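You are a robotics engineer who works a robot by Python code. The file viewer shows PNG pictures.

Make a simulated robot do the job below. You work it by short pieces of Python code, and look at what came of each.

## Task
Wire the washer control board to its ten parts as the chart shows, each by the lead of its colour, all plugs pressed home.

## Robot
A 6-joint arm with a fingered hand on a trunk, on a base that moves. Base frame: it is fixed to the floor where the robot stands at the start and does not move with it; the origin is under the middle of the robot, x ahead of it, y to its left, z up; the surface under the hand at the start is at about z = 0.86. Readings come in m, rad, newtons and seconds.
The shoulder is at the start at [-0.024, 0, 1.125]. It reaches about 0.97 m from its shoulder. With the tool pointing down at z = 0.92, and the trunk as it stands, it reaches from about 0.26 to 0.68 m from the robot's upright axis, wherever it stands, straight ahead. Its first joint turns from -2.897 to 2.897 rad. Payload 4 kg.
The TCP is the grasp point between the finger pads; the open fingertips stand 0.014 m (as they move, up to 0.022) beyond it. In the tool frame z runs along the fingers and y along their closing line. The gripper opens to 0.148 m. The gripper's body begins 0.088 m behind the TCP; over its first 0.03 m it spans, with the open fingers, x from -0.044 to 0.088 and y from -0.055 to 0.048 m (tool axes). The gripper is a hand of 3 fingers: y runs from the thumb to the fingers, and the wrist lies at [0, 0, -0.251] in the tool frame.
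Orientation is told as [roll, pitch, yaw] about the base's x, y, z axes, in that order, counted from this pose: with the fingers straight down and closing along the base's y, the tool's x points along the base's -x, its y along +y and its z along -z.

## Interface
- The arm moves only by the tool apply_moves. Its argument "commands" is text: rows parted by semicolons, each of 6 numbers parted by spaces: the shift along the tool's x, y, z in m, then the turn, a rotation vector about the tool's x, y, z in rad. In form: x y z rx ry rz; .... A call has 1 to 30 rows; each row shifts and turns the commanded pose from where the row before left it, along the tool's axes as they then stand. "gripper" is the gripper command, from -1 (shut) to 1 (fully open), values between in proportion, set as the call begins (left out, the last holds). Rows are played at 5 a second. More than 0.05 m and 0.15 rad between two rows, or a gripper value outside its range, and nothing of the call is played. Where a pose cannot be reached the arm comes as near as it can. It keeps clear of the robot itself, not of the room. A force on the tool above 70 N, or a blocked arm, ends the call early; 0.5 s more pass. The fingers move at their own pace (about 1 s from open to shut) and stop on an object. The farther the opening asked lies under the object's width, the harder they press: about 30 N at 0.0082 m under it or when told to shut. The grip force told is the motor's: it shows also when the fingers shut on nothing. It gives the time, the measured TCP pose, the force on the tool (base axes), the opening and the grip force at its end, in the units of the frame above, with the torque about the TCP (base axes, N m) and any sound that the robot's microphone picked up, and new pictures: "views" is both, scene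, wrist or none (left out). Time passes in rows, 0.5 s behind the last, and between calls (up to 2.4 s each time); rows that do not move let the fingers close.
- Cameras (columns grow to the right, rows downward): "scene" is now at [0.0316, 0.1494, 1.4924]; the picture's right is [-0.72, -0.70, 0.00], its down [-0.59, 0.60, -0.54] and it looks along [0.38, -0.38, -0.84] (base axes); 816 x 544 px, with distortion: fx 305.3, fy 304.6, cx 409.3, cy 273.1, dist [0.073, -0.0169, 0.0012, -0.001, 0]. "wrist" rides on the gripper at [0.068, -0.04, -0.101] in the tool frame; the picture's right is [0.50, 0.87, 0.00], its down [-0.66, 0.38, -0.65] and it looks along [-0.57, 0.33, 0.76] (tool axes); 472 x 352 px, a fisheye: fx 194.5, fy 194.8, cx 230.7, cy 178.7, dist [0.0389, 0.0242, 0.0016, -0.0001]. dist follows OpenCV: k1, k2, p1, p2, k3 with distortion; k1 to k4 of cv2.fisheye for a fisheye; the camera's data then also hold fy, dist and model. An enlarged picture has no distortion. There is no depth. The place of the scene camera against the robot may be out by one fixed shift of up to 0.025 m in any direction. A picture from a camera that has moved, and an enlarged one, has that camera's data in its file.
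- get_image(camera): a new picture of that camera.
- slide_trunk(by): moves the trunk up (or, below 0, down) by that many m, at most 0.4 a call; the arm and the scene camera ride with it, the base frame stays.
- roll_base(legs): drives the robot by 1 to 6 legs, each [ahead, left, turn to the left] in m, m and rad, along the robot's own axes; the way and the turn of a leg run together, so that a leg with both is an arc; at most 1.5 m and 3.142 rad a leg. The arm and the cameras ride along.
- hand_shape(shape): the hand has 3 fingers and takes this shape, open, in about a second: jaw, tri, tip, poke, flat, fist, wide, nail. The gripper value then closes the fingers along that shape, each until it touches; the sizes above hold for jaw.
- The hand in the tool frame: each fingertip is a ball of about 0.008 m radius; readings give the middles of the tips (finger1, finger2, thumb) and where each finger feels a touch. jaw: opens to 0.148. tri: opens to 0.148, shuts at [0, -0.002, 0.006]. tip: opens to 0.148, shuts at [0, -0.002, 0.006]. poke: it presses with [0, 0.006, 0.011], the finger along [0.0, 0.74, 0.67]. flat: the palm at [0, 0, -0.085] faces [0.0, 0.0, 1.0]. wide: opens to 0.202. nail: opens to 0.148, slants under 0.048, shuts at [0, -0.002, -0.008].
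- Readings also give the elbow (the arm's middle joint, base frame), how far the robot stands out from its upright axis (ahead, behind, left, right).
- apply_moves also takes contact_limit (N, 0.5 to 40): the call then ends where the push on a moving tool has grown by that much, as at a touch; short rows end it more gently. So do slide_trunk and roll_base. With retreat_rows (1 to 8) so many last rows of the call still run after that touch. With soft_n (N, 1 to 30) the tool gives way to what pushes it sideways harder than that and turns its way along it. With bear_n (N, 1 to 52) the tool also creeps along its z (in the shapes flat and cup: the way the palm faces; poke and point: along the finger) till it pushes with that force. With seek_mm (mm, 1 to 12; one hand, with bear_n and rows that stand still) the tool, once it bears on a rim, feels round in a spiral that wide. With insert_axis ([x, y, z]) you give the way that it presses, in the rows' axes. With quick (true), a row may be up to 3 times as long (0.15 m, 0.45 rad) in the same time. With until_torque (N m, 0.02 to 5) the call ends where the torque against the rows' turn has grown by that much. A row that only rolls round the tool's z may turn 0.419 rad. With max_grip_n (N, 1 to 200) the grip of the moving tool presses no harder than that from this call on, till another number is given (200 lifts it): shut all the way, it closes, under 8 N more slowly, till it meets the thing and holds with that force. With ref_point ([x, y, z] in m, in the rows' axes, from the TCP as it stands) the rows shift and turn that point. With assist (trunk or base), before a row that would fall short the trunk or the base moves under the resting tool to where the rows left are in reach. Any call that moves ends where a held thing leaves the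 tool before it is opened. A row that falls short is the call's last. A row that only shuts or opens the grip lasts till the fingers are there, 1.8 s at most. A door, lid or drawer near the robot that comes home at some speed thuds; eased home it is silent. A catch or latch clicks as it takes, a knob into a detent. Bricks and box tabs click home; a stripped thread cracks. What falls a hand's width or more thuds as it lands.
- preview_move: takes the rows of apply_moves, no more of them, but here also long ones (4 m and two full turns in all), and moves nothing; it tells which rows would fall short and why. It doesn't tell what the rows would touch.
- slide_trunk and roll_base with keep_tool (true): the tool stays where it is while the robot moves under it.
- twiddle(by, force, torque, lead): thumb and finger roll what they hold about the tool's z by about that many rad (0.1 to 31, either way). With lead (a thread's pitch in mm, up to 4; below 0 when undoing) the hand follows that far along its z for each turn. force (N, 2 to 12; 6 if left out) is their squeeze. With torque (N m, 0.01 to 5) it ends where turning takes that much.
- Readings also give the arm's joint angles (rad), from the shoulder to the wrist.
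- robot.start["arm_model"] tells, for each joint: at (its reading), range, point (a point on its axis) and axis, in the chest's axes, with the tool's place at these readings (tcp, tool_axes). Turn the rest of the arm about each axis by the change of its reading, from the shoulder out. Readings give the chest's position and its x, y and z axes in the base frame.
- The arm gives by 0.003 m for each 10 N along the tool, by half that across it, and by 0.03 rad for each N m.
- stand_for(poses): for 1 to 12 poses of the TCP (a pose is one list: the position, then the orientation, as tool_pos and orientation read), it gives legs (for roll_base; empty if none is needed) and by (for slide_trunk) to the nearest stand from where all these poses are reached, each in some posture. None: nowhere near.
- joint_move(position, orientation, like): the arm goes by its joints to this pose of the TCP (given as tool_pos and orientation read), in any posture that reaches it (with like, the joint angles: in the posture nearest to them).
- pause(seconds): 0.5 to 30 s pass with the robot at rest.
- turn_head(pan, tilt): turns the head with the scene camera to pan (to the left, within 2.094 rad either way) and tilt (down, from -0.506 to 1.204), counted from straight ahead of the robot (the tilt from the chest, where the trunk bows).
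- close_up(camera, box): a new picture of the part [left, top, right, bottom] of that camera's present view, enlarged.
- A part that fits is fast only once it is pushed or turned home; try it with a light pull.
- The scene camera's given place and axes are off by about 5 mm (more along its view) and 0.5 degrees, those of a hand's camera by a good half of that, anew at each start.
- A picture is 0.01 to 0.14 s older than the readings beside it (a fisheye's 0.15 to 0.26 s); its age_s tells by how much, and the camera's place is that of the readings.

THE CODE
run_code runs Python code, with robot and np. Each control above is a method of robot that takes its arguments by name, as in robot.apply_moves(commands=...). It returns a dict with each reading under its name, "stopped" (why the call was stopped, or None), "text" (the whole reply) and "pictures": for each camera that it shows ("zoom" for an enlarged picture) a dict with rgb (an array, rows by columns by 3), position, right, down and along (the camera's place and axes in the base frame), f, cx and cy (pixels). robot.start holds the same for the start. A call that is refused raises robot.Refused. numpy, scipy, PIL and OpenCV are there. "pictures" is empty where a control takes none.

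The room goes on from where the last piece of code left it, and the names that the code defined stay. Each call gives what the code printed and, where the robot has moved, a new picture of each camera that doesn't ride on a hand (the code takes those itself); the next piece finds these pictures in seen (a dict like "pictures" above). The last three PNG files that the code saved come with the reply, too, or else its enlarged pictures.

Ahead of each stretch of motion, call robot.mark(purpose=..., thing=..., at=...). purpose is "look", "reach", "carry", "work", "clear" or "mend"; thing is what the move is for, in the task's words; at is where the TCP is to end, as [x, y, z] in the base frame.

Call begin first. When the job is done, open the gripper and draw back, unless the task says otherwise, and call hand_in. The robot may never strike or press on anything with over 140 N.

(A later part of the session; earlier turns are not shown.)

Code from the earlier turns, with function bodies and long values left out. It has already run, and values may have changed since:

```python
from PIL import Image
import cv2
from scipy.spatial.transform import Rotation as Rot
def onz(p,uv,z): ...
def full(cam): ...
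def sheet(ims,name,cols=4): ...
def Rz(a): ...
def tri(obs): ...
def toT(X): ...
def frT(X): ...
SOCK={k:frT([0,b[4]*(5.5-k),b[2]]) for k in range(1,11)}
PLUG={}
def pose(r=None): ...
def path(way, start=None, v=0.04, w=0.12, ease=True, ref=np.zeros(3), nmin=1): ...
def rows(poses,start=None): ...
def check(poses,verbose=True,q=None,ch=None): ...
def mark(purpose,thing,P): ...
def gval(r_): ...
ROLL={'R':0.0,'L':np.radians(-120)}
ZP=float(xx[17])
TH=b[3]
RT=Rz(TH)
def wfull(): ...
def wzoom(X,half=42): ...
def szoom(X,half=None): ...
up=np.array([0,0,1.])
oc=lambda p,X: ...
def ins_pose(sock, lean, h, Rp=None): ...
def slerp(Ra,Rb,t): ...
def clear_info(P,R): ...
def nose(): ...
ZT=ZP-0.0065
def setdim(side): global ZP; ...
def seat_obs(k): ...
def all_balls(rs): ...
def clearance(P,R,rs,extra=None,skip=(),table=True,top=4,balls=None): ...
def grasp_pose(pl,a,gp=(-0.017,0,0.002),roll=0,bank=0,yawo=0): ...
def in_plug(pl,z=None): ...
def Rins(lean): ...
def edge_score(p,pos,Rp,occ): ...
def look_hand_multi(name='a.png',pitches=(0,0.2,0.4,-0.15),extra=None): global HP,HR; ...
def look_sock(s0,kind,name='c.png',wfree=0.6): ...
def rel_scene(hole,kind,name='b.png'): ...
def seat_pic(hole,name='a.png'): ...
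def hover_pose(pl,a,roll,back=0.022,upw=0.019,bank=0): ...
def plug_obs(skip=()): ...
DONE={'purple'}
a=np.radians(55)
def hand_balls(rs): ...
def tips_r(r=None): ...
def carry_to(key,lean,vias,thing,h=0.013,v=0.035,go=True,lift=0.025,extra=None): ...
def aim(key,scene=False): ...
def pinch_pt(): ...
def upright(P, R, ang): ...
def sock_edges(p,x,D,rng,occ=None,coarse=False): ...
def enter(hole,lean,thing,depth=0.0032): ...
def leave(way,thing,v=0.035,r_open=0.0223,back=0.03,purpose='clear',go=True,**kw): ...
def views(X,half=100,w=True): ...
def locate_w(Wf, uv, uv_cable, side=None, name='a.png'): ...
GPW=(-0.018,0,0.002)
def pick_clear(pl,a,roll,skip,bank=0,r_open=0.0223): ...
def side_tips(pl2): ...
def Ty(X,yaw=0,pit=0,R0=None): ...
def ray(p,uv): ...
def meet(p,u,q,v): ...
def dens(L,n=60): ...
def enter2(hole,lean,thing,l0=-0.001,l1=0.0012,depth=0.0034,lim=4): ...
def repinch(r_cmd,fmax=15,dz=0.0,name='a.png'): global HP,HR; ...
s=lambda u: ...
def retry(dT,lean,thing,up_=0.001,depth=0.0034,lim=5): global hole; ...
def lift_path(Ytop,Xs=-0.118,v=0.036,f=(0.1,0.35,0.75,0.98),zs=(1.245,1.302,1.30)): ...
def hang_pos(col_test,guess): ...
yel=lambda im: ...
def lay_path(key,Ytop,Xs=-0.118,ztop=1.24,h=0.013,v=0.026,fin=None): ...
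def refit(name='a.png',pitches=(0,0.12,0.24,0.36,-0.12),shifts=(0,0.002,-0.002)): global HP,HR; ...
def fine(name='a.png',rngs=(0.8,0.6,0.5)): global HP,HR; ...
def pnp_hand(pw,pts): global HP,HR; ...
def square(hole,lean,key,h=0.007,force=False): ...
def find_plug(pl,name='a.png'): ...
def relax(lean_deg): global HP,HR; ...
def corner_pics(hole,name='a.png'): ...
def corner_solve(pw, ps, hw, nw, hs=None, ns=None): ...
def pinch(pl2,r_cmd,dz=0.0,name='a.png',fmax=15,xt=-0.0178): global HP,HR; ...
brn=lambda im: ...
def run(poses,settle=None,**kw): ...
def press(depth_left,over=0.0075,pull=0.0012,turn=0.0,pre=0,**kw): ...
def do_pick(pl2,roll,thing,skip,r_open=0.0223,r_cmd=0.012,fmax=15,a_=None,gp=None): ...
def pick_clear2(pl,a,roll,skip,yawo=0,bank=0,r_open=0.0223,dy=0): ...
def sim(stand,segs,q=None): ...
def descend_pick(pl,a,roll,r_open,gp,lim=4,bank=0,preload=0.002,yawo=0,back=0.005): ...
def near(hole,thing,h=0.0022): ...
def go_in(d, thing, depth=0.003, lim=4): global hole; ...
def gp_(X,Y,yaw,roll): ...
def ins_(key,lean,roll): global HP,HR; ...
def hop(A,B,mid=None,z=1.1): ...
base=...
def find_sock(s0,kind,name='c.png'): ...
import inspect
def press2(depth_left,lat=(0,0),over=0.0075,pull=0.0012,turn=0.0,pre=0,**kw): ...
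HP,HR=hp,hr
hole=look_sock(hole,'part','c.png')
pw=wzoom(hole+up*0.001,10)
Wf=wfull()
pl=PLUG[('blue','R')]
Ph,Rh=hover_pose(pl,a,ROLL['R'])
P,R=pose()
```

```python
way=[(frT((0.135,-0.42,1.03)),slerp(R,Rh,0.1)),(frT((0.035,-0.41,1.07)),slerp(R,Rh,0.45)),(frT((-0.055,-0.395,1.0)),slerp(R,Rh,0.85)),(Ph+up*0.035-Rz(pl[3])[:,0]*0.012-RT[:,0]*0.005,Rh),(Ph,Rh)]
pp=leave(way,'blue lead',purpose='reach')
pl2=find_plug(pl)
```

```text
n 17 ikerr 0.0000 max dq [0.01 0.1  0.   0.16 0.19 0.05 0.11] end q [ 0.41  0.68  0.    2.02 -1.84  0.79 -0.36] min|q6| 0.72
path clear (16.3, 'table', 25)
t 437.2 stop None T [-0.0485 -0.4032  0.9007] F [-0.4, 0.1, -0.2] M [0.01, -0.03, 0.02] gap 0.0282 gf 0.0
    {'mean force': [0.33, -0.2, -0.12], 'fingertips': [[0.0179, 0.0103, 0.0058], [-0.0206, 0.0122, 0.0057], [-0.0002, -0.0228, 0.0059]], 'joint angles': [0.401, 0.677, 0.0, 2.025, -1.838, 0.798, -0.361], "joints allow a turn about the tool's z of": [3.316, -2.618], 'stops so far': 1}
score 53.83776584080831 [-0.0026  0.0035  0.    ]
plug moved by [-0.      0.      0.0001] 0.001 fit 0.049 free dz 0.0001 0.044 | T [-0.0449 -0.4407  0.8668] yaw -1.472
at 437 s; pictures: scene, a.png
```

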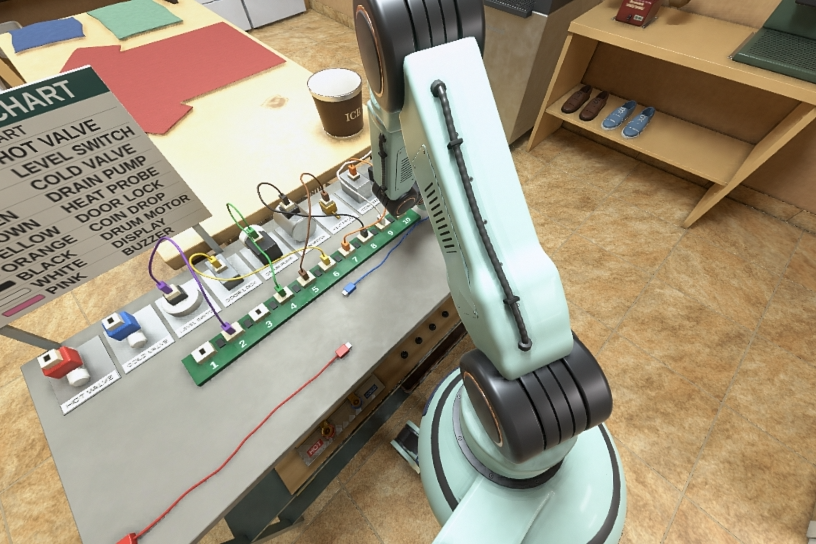

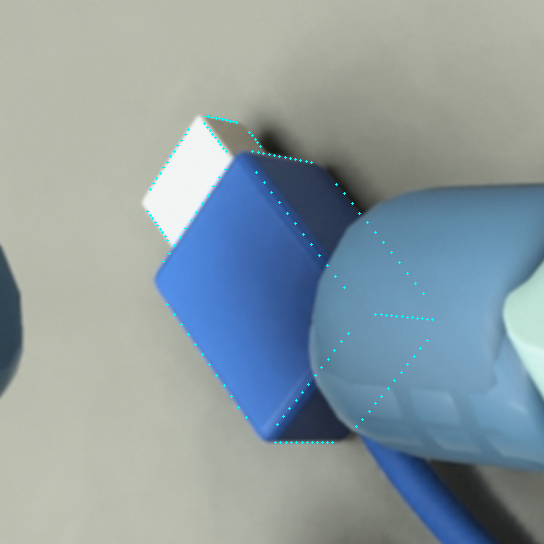

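```python
pl3=do_pick(pl2,ROLL['R'],'blue lead',[('blue','R')],0.0223,0.012,15)
```

```text
[(31.9, 'plug_10', 81), (39.4, 'board', 80), (np.float64(178.4), 'blueL', 0)]
t 440.2 stop None T [-0.0447 -0.4242  0.88  ] F [-0.5, 0.7, 5.4] M [-0.01, 0.02, 0.01] gap 0.0282 gf 0.1
    {'fingertips': [[0.0189, 0.0097, 0.0058], [-0.0187, 0.0094, 0.0063], [-0.0002, -0.0228, 0.0059]], 'touch': [[0.021, 0.0174, 0.0113], [-0.0218, 0.0173, 0.0116], None], 'joint angles': [0.436, 0.744, 0.0, 1.962, -1.861, 0.784, -0.346], "joints allow a turn about the tool's z of": [3.316, -2.618], 'a touch in row 9; it went on from row 11': '', 'stops so far': 1}
off target [ 0.0019 -0.0004  0.001 ] tips z [0.0085, 0.0086, 0.0351]
plug moved by [ 0.0004 -0.0002  0.0002] 0.001 fit 0.041 free dz 0.0004 0.032 | T [-0.0445 -0.4409  0.867 ] yaw -1.471
[[-0.0175 -0.0174  0.0017]
 [-0.0169  0.0202  0.0018]]
t 441.6 stop None T [-0.0458 -0.4253  0.8761] F [0.2, -0.4, 0.0] M [-0.01, 0.01, -0.04] gap 0.0143 gf 15.2
    {'mean force': [0.14, 0.29, 0.96], 'fingertips': [[0.0138, 0.0032, 0.0049], [-0.0147, 0.0039, 0.0061], [0.0003, -0.0055, 0.0018]], 'touch': [[0.0074, 0.0036, 0.0049], [-0.0096, 0.0036, 0.0047], [-0.0008, -0.0008, 0.0045]], 'joint angles': [0.438, 0.75, 0.0, 1.962, -1.869, 0.784, -0.337], "joints allow a turn about the tool's z of": [3.316, -2.618], 'stops so far': 1}
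in hand shift [-0.      0.     -0.0001  0.0042 -0.0032 -0.0004] fit 0.061 score 29
   lean 36.6 deg
   tip [-0.0165 -0.0143  0.003 ] touch [-0.0166 -0.0079  0.0027]
   tip [-0.0156  0.0142  0.0018] touch [-0.0166  0.0091  0.0029]
   tip [-0.0136 -0.0008  0.0119] touch [-0.0143  0.0003  0.0065]
[-0.0006 -0.0041  0.0198]
at 442 s; pictures: scene, b.png, a.png
```

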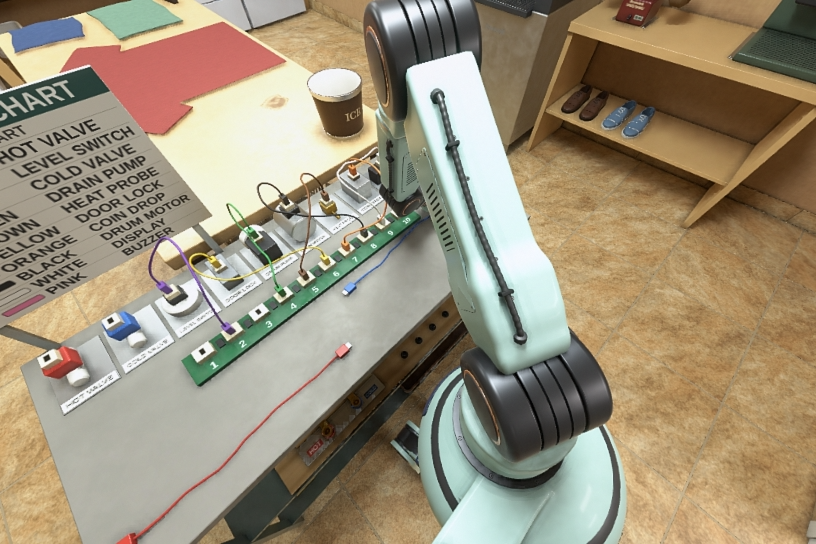

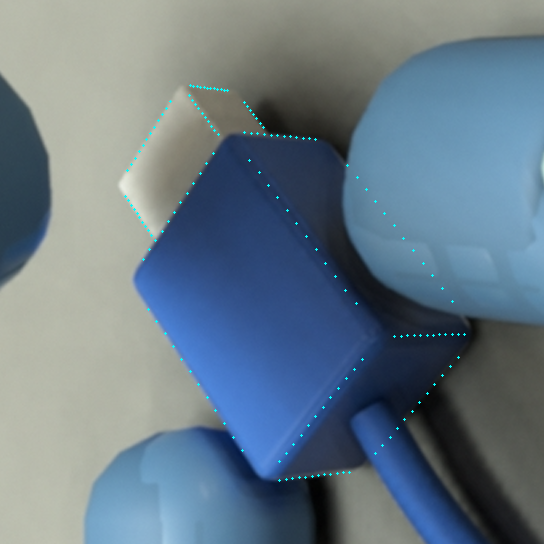

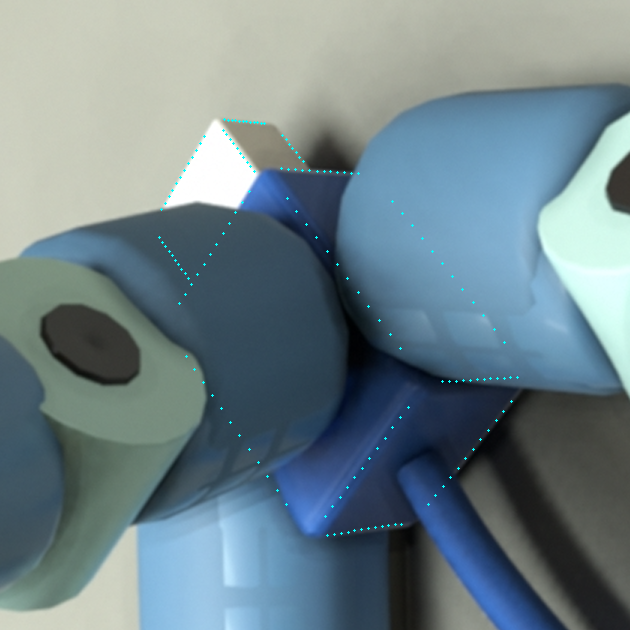

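```python
hp,hr=HP.copy(),HR.copy(); rs=tips_r(); print(rs)
for ln in (35,32,28,24,20):
    HP,HR=hp.copy(),hr.copy(); relax(ln)
    print([ (h,clearance(*ins_pose(SOCK[3],-1,h),rs,top=2)) for h in (0.0,-0.003,-0.009)])
HP,HR=hp.copy(),hr.copy()
B=all_balls(rs); Pi,Ri=ins_pose(SOCK[3],-1,-0.009)
for i in range(52,82,2): print(i,toT(Pi+Ri@B[i,:3]).round(3),B[i,3])
```

```text
[[0.0136 0.0049]
 [0.0147 0.0061]
 [0.0055 0.0018]]
lean 35.000066897657945
[(0.0, [(-2.5, 'plug_4', 65), (14.0, 's3', 75)]), (-0.003, [(-5.5, 'plug_4', 65), (11.0, 's3', 75)]), (-0.009, [(-9.8, 'plug_4', 64), (5.0, 's3', 75)])]
lean 32.000209193484274
[(0.0, [(-0.0, 'plug_4', 66), (14.6, 's3', 77)]), (-0.003, [(-2.9, 'plug_4', 65), (11.6, 's3', 77)]), (-0.009, [(-7.7, 'plug_4', 65), (5.6, 's3', 77)])]
lean 28.000440909145382
[(0.0, [(2.9, 'plug_4', 66), (15.3, 's3', 77)]), (-0.003, [(0.4, 'plug_4', 66), (12.3, 's3', 77)]), (-0.009, [(-5.0, 'plug_4', 65), (6.3, 's3', 77)])]
lean 24.00074279701493
[(0.0, [(5.9, 'plug_4', 66), (16.0, 's3', 77)]), (-0.003, [(3.3, 'plug_4', 66), (13.0, 's3', 77)]), (-0.009, [(-1.6, 'plug_4', 65), (7.0, 's3', 77)])]
lean 20.00115717046624
[(0.0, [(8.8, 'plug_4', 67), (16.6, 's3', 77)]), (-0.003, [(6.4, 'plug_4', 66), (13.6, 's3', 77)]), (-0.009, [(1.7, 'plug_4', 66), (7.6, 's3', 77)])]
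52 [-0.     0.058  0.957] 0.0105
54 [-0.     0.064  0.947] 0.0105
56 [-0.     0.07   0.937] 0.0105
58 [-0.001  0.075  0.927] 0.0105
60 [-0.001  0.081  0.917] 0.0105
62 [-0.001  0.084  0.912] 0.009
64 [-0.001  0.093  0.908] 0.009
66 [-0.001  0.102  0.905] 0.009
68 [-0.001  0.111  0.902] 0.009
70 [-0.001  0.115  0.9  ] 0.0095
72 [-0.001  0.122  0.9  ] 0.0093
74 [-0.001  0.128  0.9  ] 0.0091
76 [-0.001  0.135  0.9  ] 0.0089
78 [-0.022  0.088  1.   ] 0.022
80 [0.023 0.087 0.999] 0.022
at 442 s; pictures: none, as the robot has not moved
```

```python
relax(35)
Sf=full('scene'); im=Sf['rgb'].astype(int); m=(im[...,0]>150)&(im[...,1]<100)&(im[...,2]<100); m[:340]=0; m[:,:110]=0; m[:,360:]=0
ys,xs=np.nonzero(m); C_=np.array([toT(c) for c in onz(Sf,np.c_[xs,ys],ZT+0.002)])
for y in np.arange(0.1,0.5,0.05):
    k=(abs(C_[:,1]-y)<0.01)&(C_[:,0]>-0.24); print('%.2f'%y,np.median(C_[k,0]).round(3) if k.any() else None,end=' | ')
P,R=pose(); Pi,Ri=ins_pose(SOCK['cold'],-1,0.014); print('\n',toT(Pi),Rot.from_matrix(Ri@R.T).as_rotvec()@RT)
def blue_way(Xs,Yh):
    S_=lambda X,t:(frT(X),slerp(R,Ri,t))
    return [(P+up*0.02,R),S_((-0.056,-0.385,0.985),0.0),S_((-0.075,-0.29,1.12),0.04),S_((-0.092,-0.18,1.235),0.11),S_((-0.105,-0.06,1.297),0.2),S_((-0.125,0.10,1.30),0.29),S_((Xs,Yh,1.275),0.36)],\
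           [S_((Xs+0.004,Yh+0.003,1.245),0.38),S_((Xs+0.05,Yh+0.01,1.22),0.46),S_((-0.03,Yh+0.03,1.175),0.62),S_((0.055,0.32,1.105),0.8),S_((0.125,0.338,1.03),0.96),(Pi+up*0.02,Ri),(Pi,Ri)]
w1,w2=blue_way(-0.16,0.27)
p1=path(w1,v=0.036); Q,e=check(p1); print(robot.preview_move(commands='; '.join(rows(p1)[:30]))['text'][:150])
p2=path(w2,start=p1[-1],v=0.026); Q2,e=check(p2,q=Q[-1]); rs=tips_r(); B=all_balls(rs)
print('path clear',min(clearance(P_,R_,rs,top=1,balls=B)[0] for P_,R_ in p2),'seat',clearance(*ins_pose(SOCK['cold'],-1,-0.009),rs,top=3)); clear_info(Pi,Ri)
# later pick on the narrow side and socket 3
hp,hr=HP.copy(),HR.copy(); setdim(True); plx=np.r_[frT((-0.16,0.35,ZP)),TH+np.pi]
for rl in (0,-2.094,2.094):
    Pg,Rg=grasp_pose(plx,a,gp=GPW,roll=rl); HR=Rg.T@Rz(plx[3]); HP=Rg.T@(plx[:3]-Pg)
    print('roll',rl); clear_info(Pg,Rg); print(clearance(Pg,Rg,None,balls=all_balls([0.0205]*3),table=False,top=2))
    q=sim(base[:2],[('to pick',hop((Pi,Ri),(Pg,Rg),mid=(0.0,0.36,1.1)))],q=Q2[-1])
    for ln in ('near','far'):
        P3_,R3_=ins_pose(SOCK[3],ln,-0.009); sim(base[:2],[(ln,hop((Pg,Rg),(P3_,R3_),mid=(-0.1,0.22,1.1)))],q=q); print('   ',clearance(P3_,R3_,[0.0128,0.0128,0.0128],top=3)); clear_info(P3_,R3_)
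setdim(False); HP,HR=hp,hr
```

```text
lean 35.000066897657945
0.10 None | 0.15 -0.176 | 0.20 -0.172 | 0.25 -0.173 | 0.30 -0.178 | 0.35 -0.183 | 0.40 -0.177 | 0.45 -0.178 | 
 [0.153  0.3428 0.9697] [ 1.5703  0.0829 -0.0879]
n 28 ikerr 0.0000 max dq [0.08 0.09 0.   0.07 0.11 0.1  0.1 ] end q [-0.99  0.23  0.    1.27 -0.37  1.88 -0.67] min|q6| 0.76
every row is in reach
fingertips at the last pose, as now bent (base frame): [[0.478, 0.02, 1.271], [0.506, 0.015, 1.271], [0.49, 0.011, 1.278]]
n 20 ikerr 0.0000 max dq [0.06 0.07 0.   0.07 0.08 0.08 0.07] end q [-0.34  0.89  0.    0.99  0.64  1.01 -1.54] min|q6| 1.01
path clear (11.7, 'chart', 87) seat [(5.1, 'cold_s', 77), (11.7, 'chart', 87), (16.9, 'cold', 74)]
  wrist [0.1543 0.1989 1.1753] cam [0.0826 0.2511 1.0322] maxX fingers 0.203 low 0.956 tilt 35.0
roll 0
  wrist [0.0634 0.35   1.0242] cam [-0.0804  0.4206  0.9722] maxX fingers -0.047 low 0.862 tilt 55.0
[(29.8, 'board', 30), (46.5, 's1', 80)]
to pick    err 0.0000 dq 0.17 min|q6| 1.01 max q4 1.11 [-0.6   1.12  0.    1.04  0.43  1.71  0.5 ]
near       err 0.0000 dq 0.68 min|q6| 0.32 max q4 2.30 [-0.5   0.42  0.    2.3  -2.2   0.41  2.63]
    [(-1.9, 's3', 77), (11.0, 'board', 77), (20.5, 'c2', 25)]
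  wrist [-0.155   0.15    1.1101] cam [-0.103   0.2206  0.9664] maxX fingers 0.007 low 0.891 tilt 35.0
far        err 0.0000 dq 0.13 min|q6| 1.56 max q4 1.21 [-0.27  0.94  0.    1.1   0.13  1.56 -2.9 ]
    [(-1.9, 's3', 77), (11.0, 'board', 77), (11.0, 'chart', 87)]
  wrist [0.155  0.15   1.1101] cam [0.103  0.0794 0.9664] maxX fingers 0.103 low 0.891 tilt 35.0
roll -2.094
  wrist [0.0634 0.35   1.0242] cam [-0.0811  0.2802  0.9733] maxX fingers -0.047 low 0.862 tilt 55.0
[(29.8, 'board', 56), (46.5, 's1', 82)]
to pick    err 0.0000 dq 0.18 min|q6| 1.01 max q4 1.16 [-0.6   1.12  0.    1.04  0.43  1.7  -1.6 ]
near       err 0.0000 dq 0.68 min|q6| 0.31 max q4 2.30 [-0.5   0.42  0.    2.3  -2.2   0.42  0.53]
    [(-1.9, 's3', 25), (11.0, 'board', 25), (20.5, 'c2', 51)]
  wrist [-0.155   0.15    1.1101] cam [-0.1041  0.0802  0.9656] maxX fingers 0.007 low 0.884 tilt 35.0
far        err 0.5171 dq 0.52 min|q6| 1.70 max q4 1.16 [-0.5   1.41  0.    0.03  0.57  2.01 -3.  ]
    [(-1.9, 's3', 25), (11.0, 'board', 25), (11.0, 'chart', 87)]
  wrist [0.155  0.15   1.1101] cam [0.1041 0.2198 0.9656] maxX fingers 0.103 low 0.884 tilt 35.0
roll 2.094
  wrist [0.0634 0.35   1.0242] cam [-0.011   0.3493  0.8731] maxX fingers -0.047 low 0.863 tilt 55.0
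[(22.9, 'board', 88), (45.9, 's1', 88)]
to pick    err 0.1528 dq 0.18 min|q6| 1.01 max q4 1.04 [-0.68  1.53  0.    0.17  0.6   2.01 -3.  ]
near       err 0.1610 dq 0.80 min|q6| 0.31 max q4 2.30 [-0.5   0.42  0.    2.3  -2.2   0.41 -1.56]
    [(-1.9, 's3', 51), (11.0, 'board', 51), (20.5, 'c2', 77)]
  wrist [-0.155   0.15    1.1101] cam [-0.0039  0.1493  1.0358] maxX fingers 0.006 low 0.882 tilt 35.0
far        err 0.8581 dq 0.31 min|q6| 2.01 max q4 0.45 [-0.25  1.6   0.    0.03  2.86  2.01 -3.  ]
    [(-1.9, 's3', 51), (11.0, 'board', 51), (11.0, 'chart', 87)]
  wrist [0.155  0.15   1.1101] cam [0.0039 0.1507 1.0358] maxX fingers 0.103 low 0.882 tilt 35.0
at 442 s; pictures: scene
```

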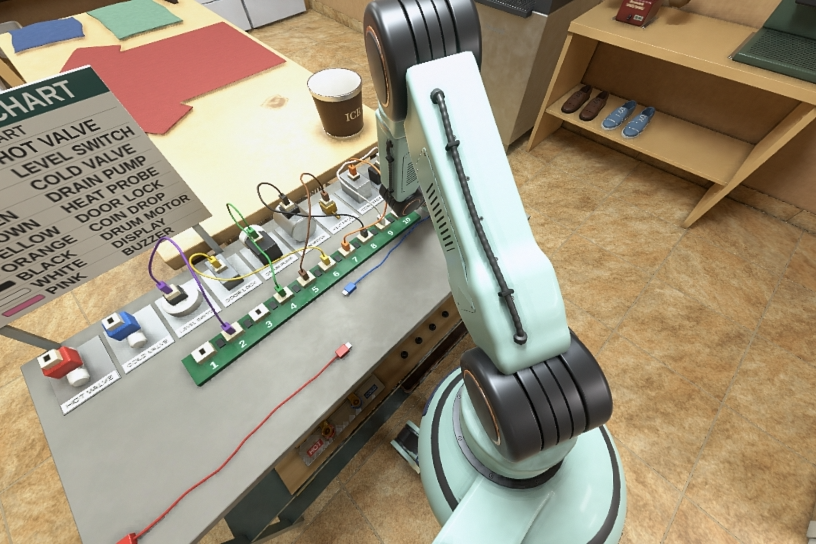

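```python
mark('carry','blue lead',Pi-up*0.022)
run(p1)
blue=lambda im:(im[...,2]>110)&(im[...,2]>im[...,0]+60)&(im[...,2]>im[...,1]+35)
g=frT((-0.16,0.35,0.9)); hp_,Sf=hang_pos(blue,g); print(hp_)
Image.fromarray(Sf['rgb']).resize((1632,1088),Image.BICUBIC).save('a.png')
Wf=wfull(); Image.fromarray(Wf['rgb']).resize((944,704),Image.BICUBIC).save('b.png')
```

```text
t 447.7 stop None T [-0.1611  0.2736  1.2773] F [0.0, 0.4, -0.1] M [0.0, 0.02, 0.02] gap 0.0142 gf 14.7
    {'mean force': [-0.19, -0.05, -0.21], 'fingertips': [[0.0134, 0.0036, 0.0047], [-0.0149, 0.0039, 0.004], [0.0003, -0.0045, 0.0024]], 'touch': [[0.0076, 0.0044, 0.0054], [-0.0104, 0.0051, 0.0051], [-0.0001, 0.0, 0.0069]], 'joint angles': [-0.998, 0.239, 0.0, 1.248, -0.363, 1.887, -0.67], "joints allow a turn about the tool's z of": [3.665, -2.269], 'stops so far': 1}
None
at 450 s; pictures: scene, a.png, b.png
```

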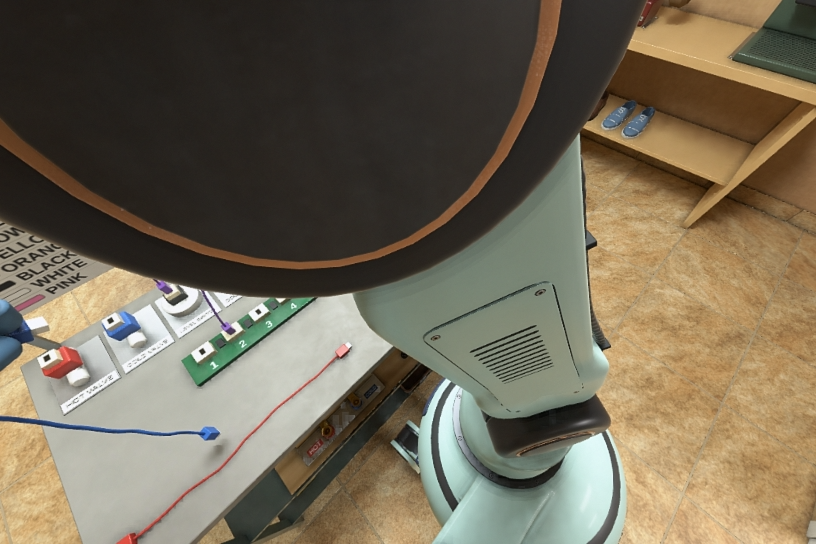

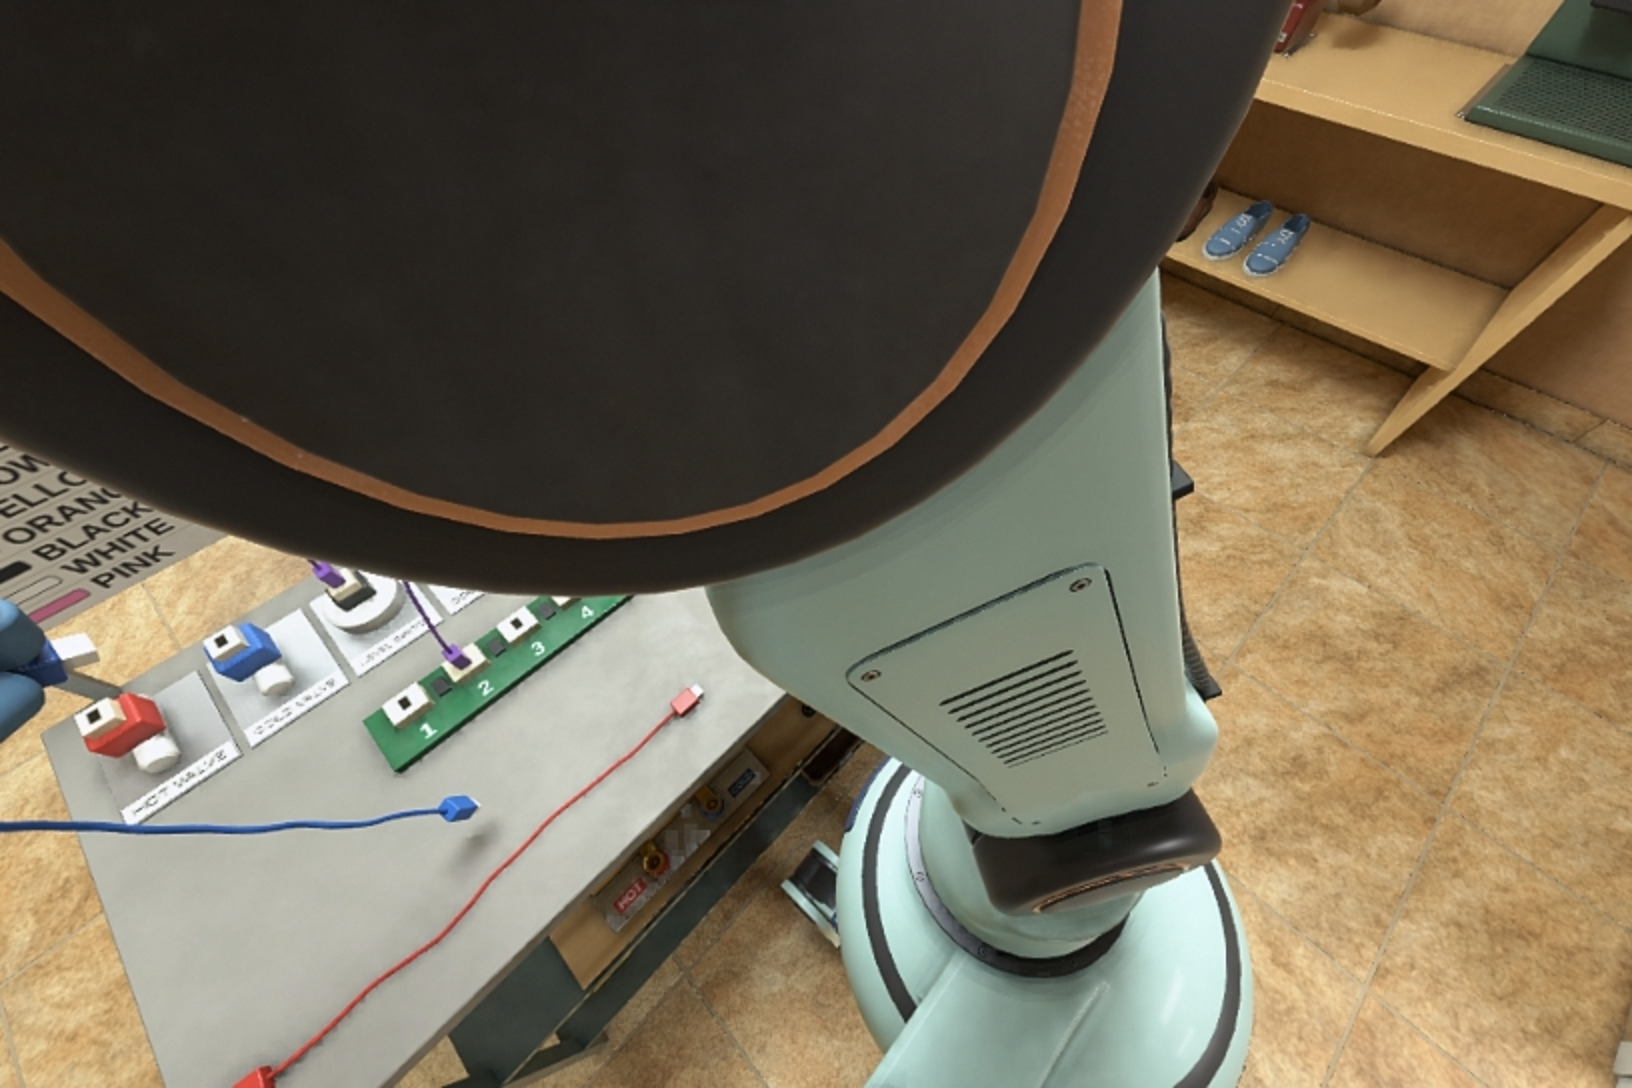

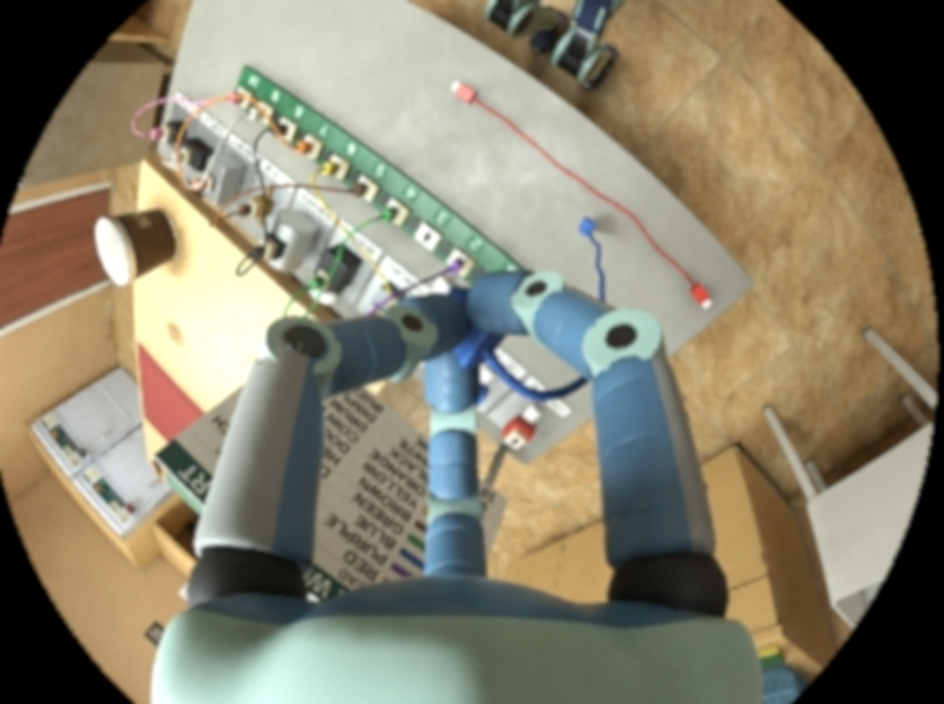

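```python
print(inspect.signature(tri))
for z in (0.88,0.9,0.92,0.94): print(z,toT(onz(Sf,[229*0+209,433],z)[0]),toT(onz(Wf,[294,113.5],z)[0]))
ps=szoom(onz(Sf,[209,433],0.9)[0],25); Image.fromarray(ps['rgb']).save('a.png')
```

```text
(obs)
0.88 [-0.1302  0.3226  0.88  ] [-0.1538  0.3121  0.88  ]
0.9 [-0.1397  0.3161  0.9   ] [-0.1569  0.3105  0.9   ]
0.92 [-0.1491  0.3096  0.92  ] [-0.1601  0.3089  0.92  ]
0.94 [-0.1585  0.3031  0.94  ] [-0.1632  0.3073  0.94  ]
at 453 s; pictures: a.png
```

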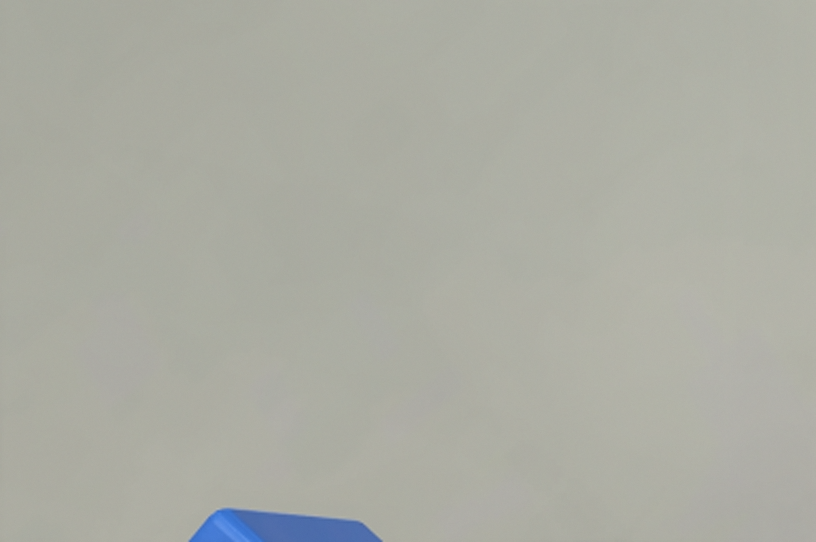

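```python
def blob(Sf,box):
    im=Sf['rgb'].astype(int); m=blue(im).astype(np.uint8); mm=np.zeros_like(m); mm[box[1]:box[3],box[0]:box[2]]=m[box[1]:box[3],box[0]:box[2]]
    mm=cv2.erode(mm,np.ones((6,6),np.uint8)); ys,xs=np.nonzero(mm); return np.array([xs.mean(),ys.mean()]) if len(xs) else None
U_=[]
for i in range(8):
    r=robot.get_image(camera='scene'); Sf=r['pictures']['scene']; u=blob(Sf,(120,380,300,520)); U_.append(u); print(r.get('time'),u,None if u is None else toT(onz(Sf,u,0.93)[0]))
```

```text
None [200.2941 443.4706] [-0.1581  0.3217  0.93  ]
None [200.1176 443.5294] [-0.1579  0.322   0.93  ]
None [200.4118 443.2941] [-0.158   0.3215  0.93  ]
None [200.1875 443.3125] [-0.1577  0.3218  0.93  ]
None [200.2941 443.4706] [-0.1581  0.3217  0.93  ]
None [200.2941 443.4706] [-0.1581  0.3217  0.93  ]
None [200.4118 443.2941] [-0.158   0.3215  0.93  ]
None [200.4118 443.2941] [-0.158   0.3215  0.93  ]
at 453 s; pictures: none, as the robot has not moved
```

```python
Wf=wfull(); g=frT((-0.158,0.322,0.92)); pw=wzoom(g,22); ps=szoom(g,30)
def cen(p):
    m=cv2.erode(blue(p['rgb'].astype(int)).astype(np.uint8),np.ones((35,35),np.uint8)); ys,xs=np.nonzero(m); return np.array([xs.mean(),ys.mean()])
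try:
    uw,us=cen(pw),cen(ps)
    for z in (0.89,0.9,0.91,0.92,0.93,0.94): print(z,toT(onz(ps,us,z)[0]),toT(onz(pw,uw,z)[0]))
except Exception as e: print(e)
sheet([cv2.resize(pw['rgb'],(544,544)),ps['rgb']],'a.png')
```

```text
0.89 [-0.153   0.3431  0.89  ] [-0.1597  0.3366  0.89  ]
0.9 [-0.1577  0.3395  0.9   ] [-0.1611  0.3353  0.9   ]
0.91 [-0.1625  0.3359  0.91  ] [-0.1626  0.334   0.91  ]
0.92 [-0.1672  0.3324  0.92  ] [-0.1641  0.3327  0.92  ]
0.93 [-0.172   0.3288  0.93  ] [-0.1656  0.3314  0.93  ]
0.94 [-0.1767  0.3252  0.94  ] [-0.1671  0.3301  0.94  ]
at 453 s; pictures: a.png
```

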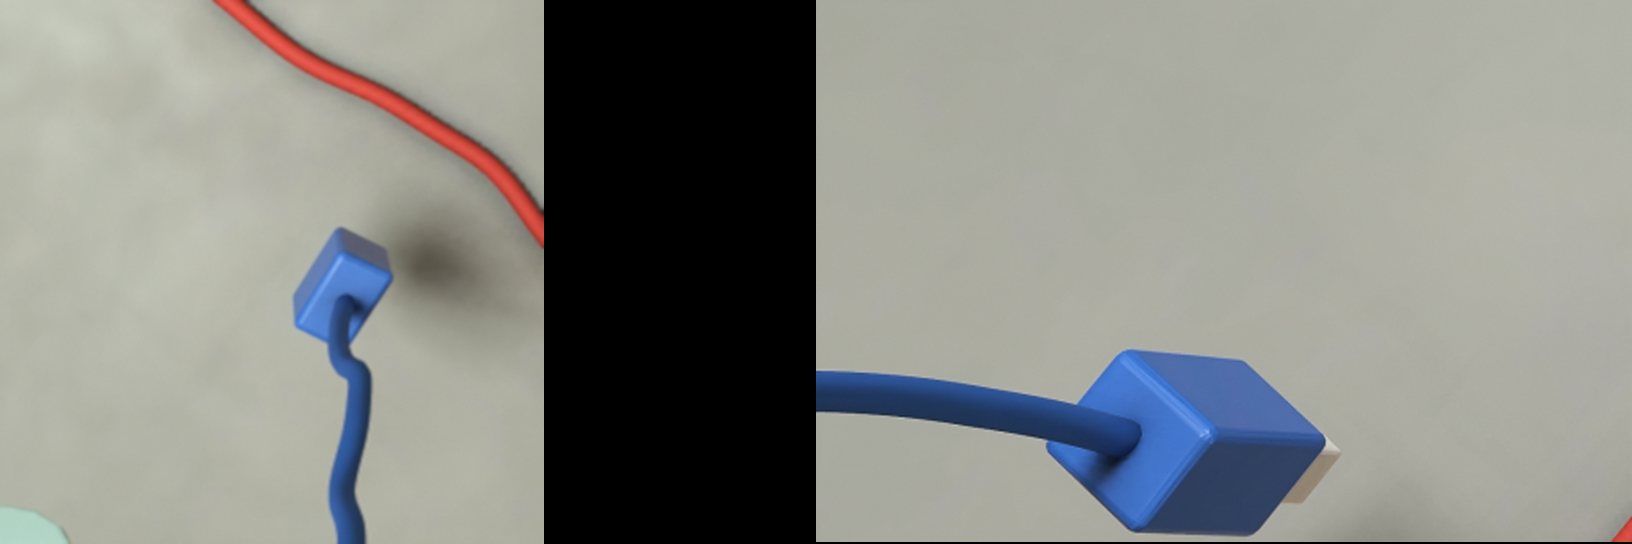

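```python
Rtop=R
w1,w2=blue_way(-0.157,0.278)
p2=path(w2,v=0.026); Q2,e=check(p2)
if e<0.002:
    mark('carry','blue lead',Pi-up*0.022); run(p2)
    refit(pitches=(0,0.12,-0.12),shifts=(0,)); hole=find_sock(SOCK['cold'],'part')
```

```text
n 20 ikerr 0.0000 max dq [0.06 0.07 0.   0.07 0.08 0.07 0.07] end q [-0.34  0.89  0.    0.99  0.64  1.01 -1.54] min|q6| 1.01
t 457.0 stop None T [0.1566 0.34   0.9712] F [-0.5, -0.2, -1.0] M [-0.02, 0.0, -0.01] gap 0.0137 gf 15.4
    {'mean force': [0.13, -0.27, 0.11], 'fingertips': [[0.0134, 0.0036, 0.0047], [-0.0147, 0.0057, 0.0042], [0.0001, -0.006, 0.0035]], 'touch': [[0.0082, 0.0051, 0.005], [-0.0098, 0.0055, 0.0051], [-0.0004, -0.0012, 0.0059]], 'joint angles': [-0.339, 0.902, 0.0, 0.979, 0.637, 1.016, -1.534], "joints allow a turn about the tool's z of": [4.538, -1.396], 'stops so far': 1}
in hand shift [-0.0001 -0.      0.0002 -0.0046 -0.0009 -0.0126] fit 0.020 score 16
   lean 33.8 deg
   tip [-0.0158 -0.0142  0.0019] touch [-0.0164 -0.009   0.0008]
   tip [-0.0173  0.0139  0.002 ] touch [-0.0164  0.009   0.0014]
   tip [-0.0114 -0.0014  0.0113] touch [-0.0121 -0.0006  0.006 ]
socket shift [0.0003 0.0002 0.    ] yaw 0.000 fit 0.011 | free [-0.0001 -0.0005  0.0007] 0.010 [8 8 8 8] | nose-hole [ 0.0042 -0.0015  0.016 ]
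at 457 s; pictures: scene, a.png, c.png
```

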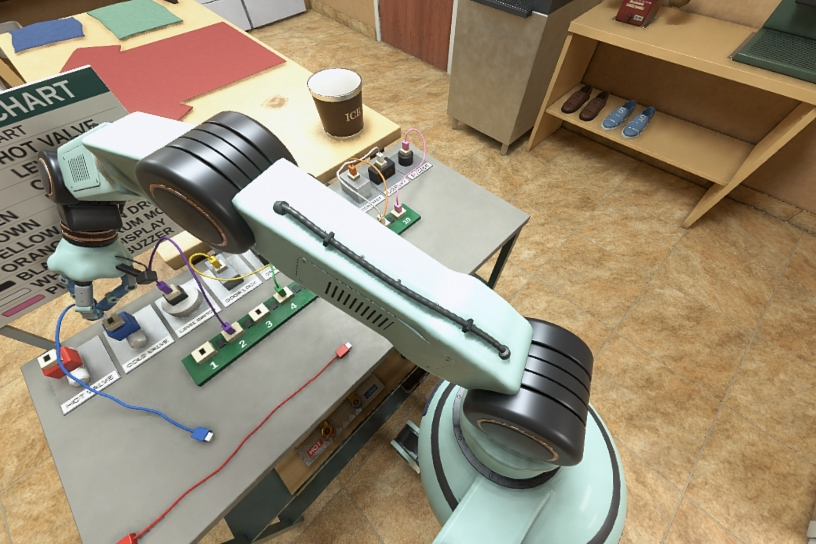

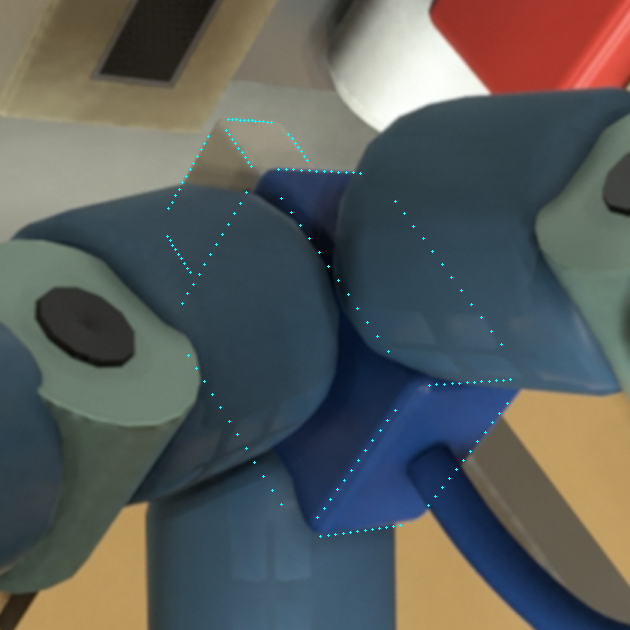

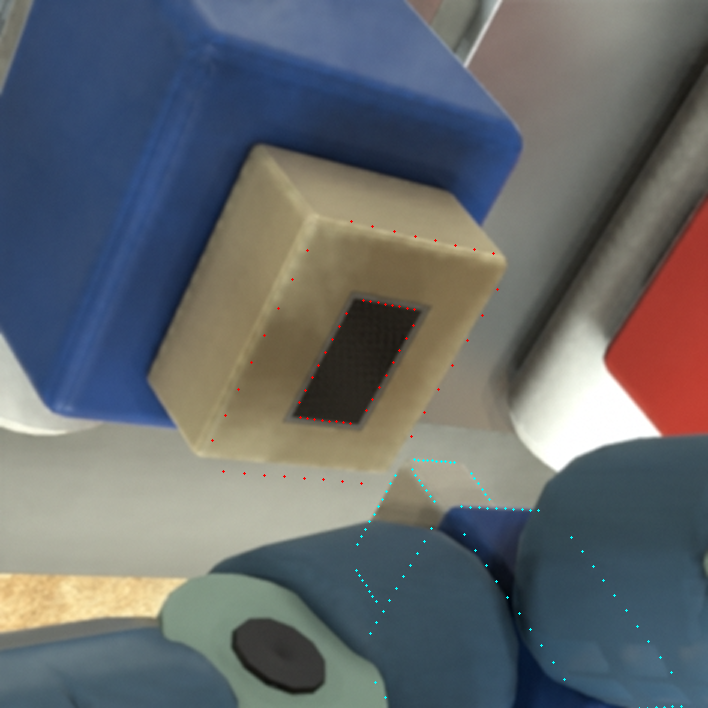

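```python
P,R=pose(); Pi,Ri=ins_pose(hole,-1,0.0075); cl=clearance(Pi,Ri,tips_r(),top=3); print(cl, Rot.from_matrix(Ri@R.T).as_rotvec()@RT); clear_info(Pi,Ri)
if min(c[0] for c in cl)>6:
    mark('carry','blue lead',Pi-up*0.016)
    hole=square(hole,-1,'cold',h=0.0075,force=True)
    pw,ps=near(hole,'blue lead',h=0.002)
```

```text
[(18.1, 'chart', 35), (19.7, 'cold_s', 77), (31.5, 'plug_level', 61)] [-0.0228 -0.0052 -0.0439]
  wrist [0.145  0.2025 1.1714] cam [0.0767 0.2553 1.0268] maxX fingers 0.204 low 0.948 tilt 33.8
turn 0.050
t 457.9 stop None T [0.1511 0.3421 0.9643] F [-0.8, 0.1, 0.4] M [-0.01, -0.01, 0.03] gap 0.0137 gf 15.5
    {'mean force': [-0.32, -0.4, -0.52], 'fingertips': [[0.0134, 0.0036, 0.0047], [-0.0147, 0.0057, 0.0042], [0.0001, -0.006, 0.0035]], 'touch': [[0.0076, 0.0052, 0.0054], [-0.0107, 0.0057, 0.0044], [0.0003, -0.0002, 0.0068]], 'joint angles': [-0.354, 0.878, 0.0, 1.04, 0.616, 0.949, -1.499], "joints allow a turn about the tool's z of": [4.363, -1.396], 'stops so far': 1}
fine [ 0.0007  0.0005 -0.0006  0.0037 -0.0094 -0.009 ] fit 0.023 score 23 lean 34.4
   tip [-0.0164 -0.0149  0.0028] touch [-0.0167 -0.009   0.0014]
   tip [-0.0181  0.0132  0.0027] touch [-0.0179  0.0093  0.0024]
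   tip [-0.012 -0.002  0.012] touch [-0.0125 -0.0019  0.0054]
socket shift [-0.0008  0.0011  0.    ] yaw 0.000 fit 0.008 | free [-0.001   0.0009  0.0003] 0.006 [4 8 7 8] | nose-hole [ 0.0007 -0.0005  0.008 ]
t 458.8 stop None T [0.1498 0.3402 0.9566] F [0.2, -0.3, 0.5] M [0.02, 0.01, 0.0] gap 0.0137 gf 15.1
    {'mean force': [0.07, 0.12, -0.87], 'fingertips': [[0.0134, 0.0036, 0.0047], [-0.0147, 0.0057, 0.0042], [0.0001, -0.0061, 0.0024]], 'touch': [[0.0084, 0.0053, 0.0048], [-0.0106, 0.0046, 0.006], [-0.0004, -0.0007, 0.0063]], 'joint angles': [-0.354, 0.88, 0.0, 1.056, 0.623, 0.935, -1.511], "joints allow a turn about the tool's z of": [4.538, -1.396], 'stops so far': 1}
[-0.0007 -0.0025  0.0002]
at 459 s; pictures: scene, c.png, a.png
```

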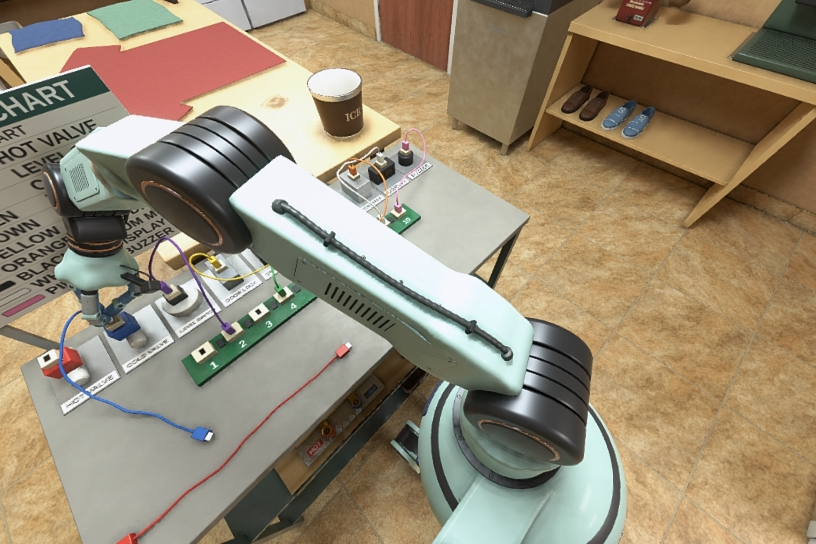

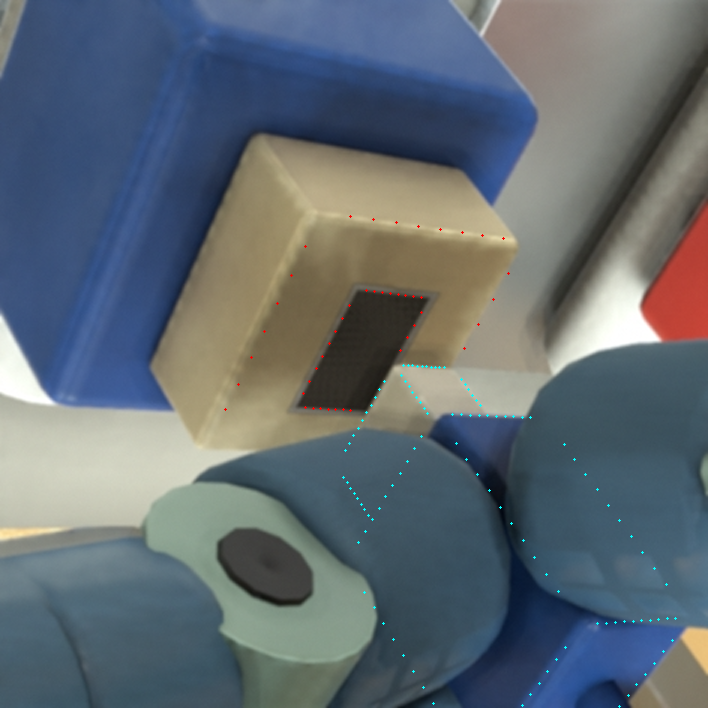

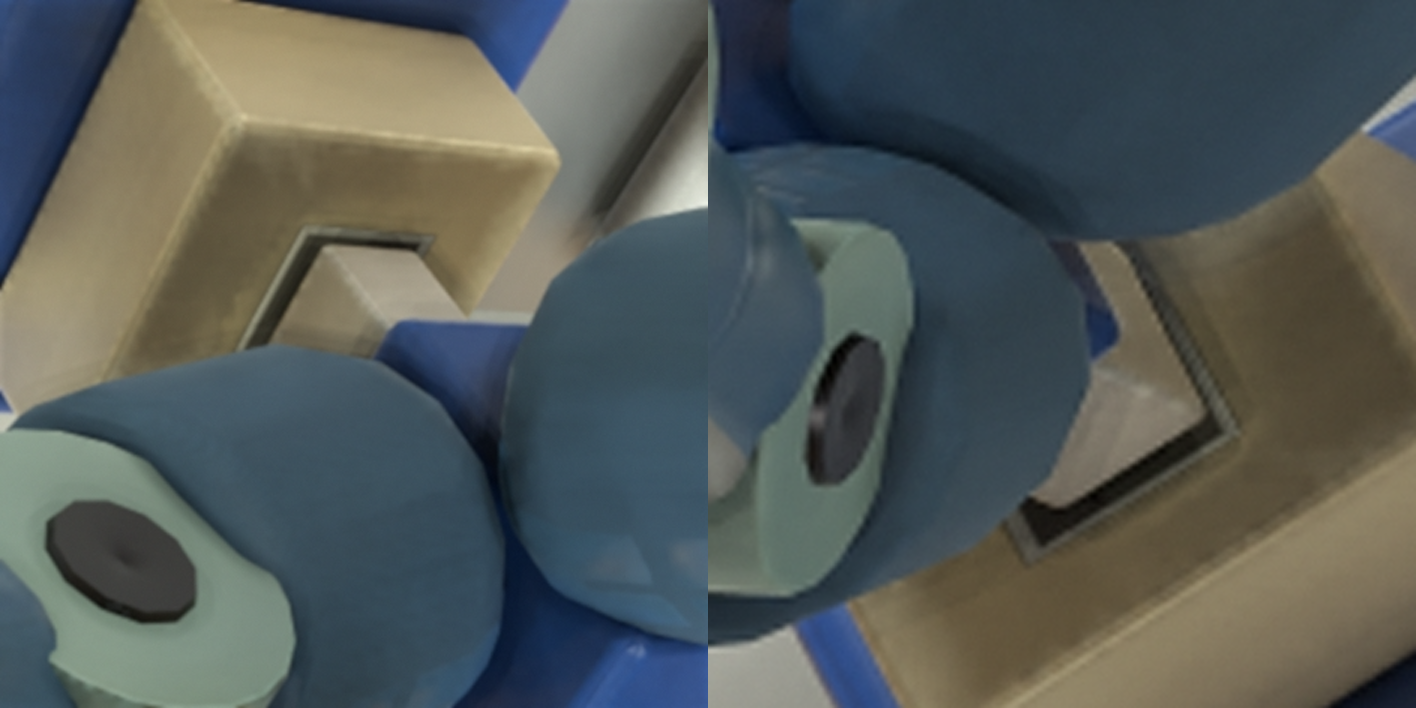

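```python
d1=corner_solve(pw,ps,(310,236),(327,247),(1224,428),(1206,413)); d2=corner_solve(pw,ps,(424,240),(417,251),(1038,547),(1058,507))
d=(d1+d2)/2-np.array([0.0008,0,0]); print(d)
d[2]=np.clip(d[2],0.0005,0.0015)
if np.linalg.norm(d[:2])<0.0012: go_in(d,'blue lead')
```

```text
wrist [0.6473 1.5474 0.    ] scene [1.4263 0.3253 0.    ] height 2.133953470743902 -> [-0.9096 -0.5671  2.134 ]
wrist [ 0.8025 -0.0404  0.    ] scene [ 1.4841 -1.3892  0.    ] height 2.076758245410735 -> [-0.7402 -2.2584  2.0768]
[-0.0016 -0.0014  0.0021]
at 459 s; pictures: none, as the robot has not moved
```

```python
go_in(np.array([-0.0014,-0.0012,0.002]),'blue lead')
```

```text
t 460.6 stop None T [0.1521 0.3419 0.952 ] F [-0.2, -0.2, 3.0] M [0.03, -0.02, 0.03] gap 0.0138 gf 14.8
    {'mean force': [0.08, -0.39, 3.22], 'fingertips': [[0.0131, 0.0054, 0.0048], [-0.0148, 0.0052, 0.0048], [0.0001, -0.0061, 0.0024]], 'touch': [[0.0081, 0.0051, 0.0045], [-0.01, 0.0043, 0.0053], [0.0002, 0.0004, 0.0065]], 'joint angles': [-0.354, 0.894, 0.0, 1.042, 0.625, 0.935, -1.511], "joints allow a turn about the tool's z of": [4.538, -1.396], 'stops so far': 1}
[ 0.0011  0.0005 -0.0026]
at 461 s; pictures: scene, a.png
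```

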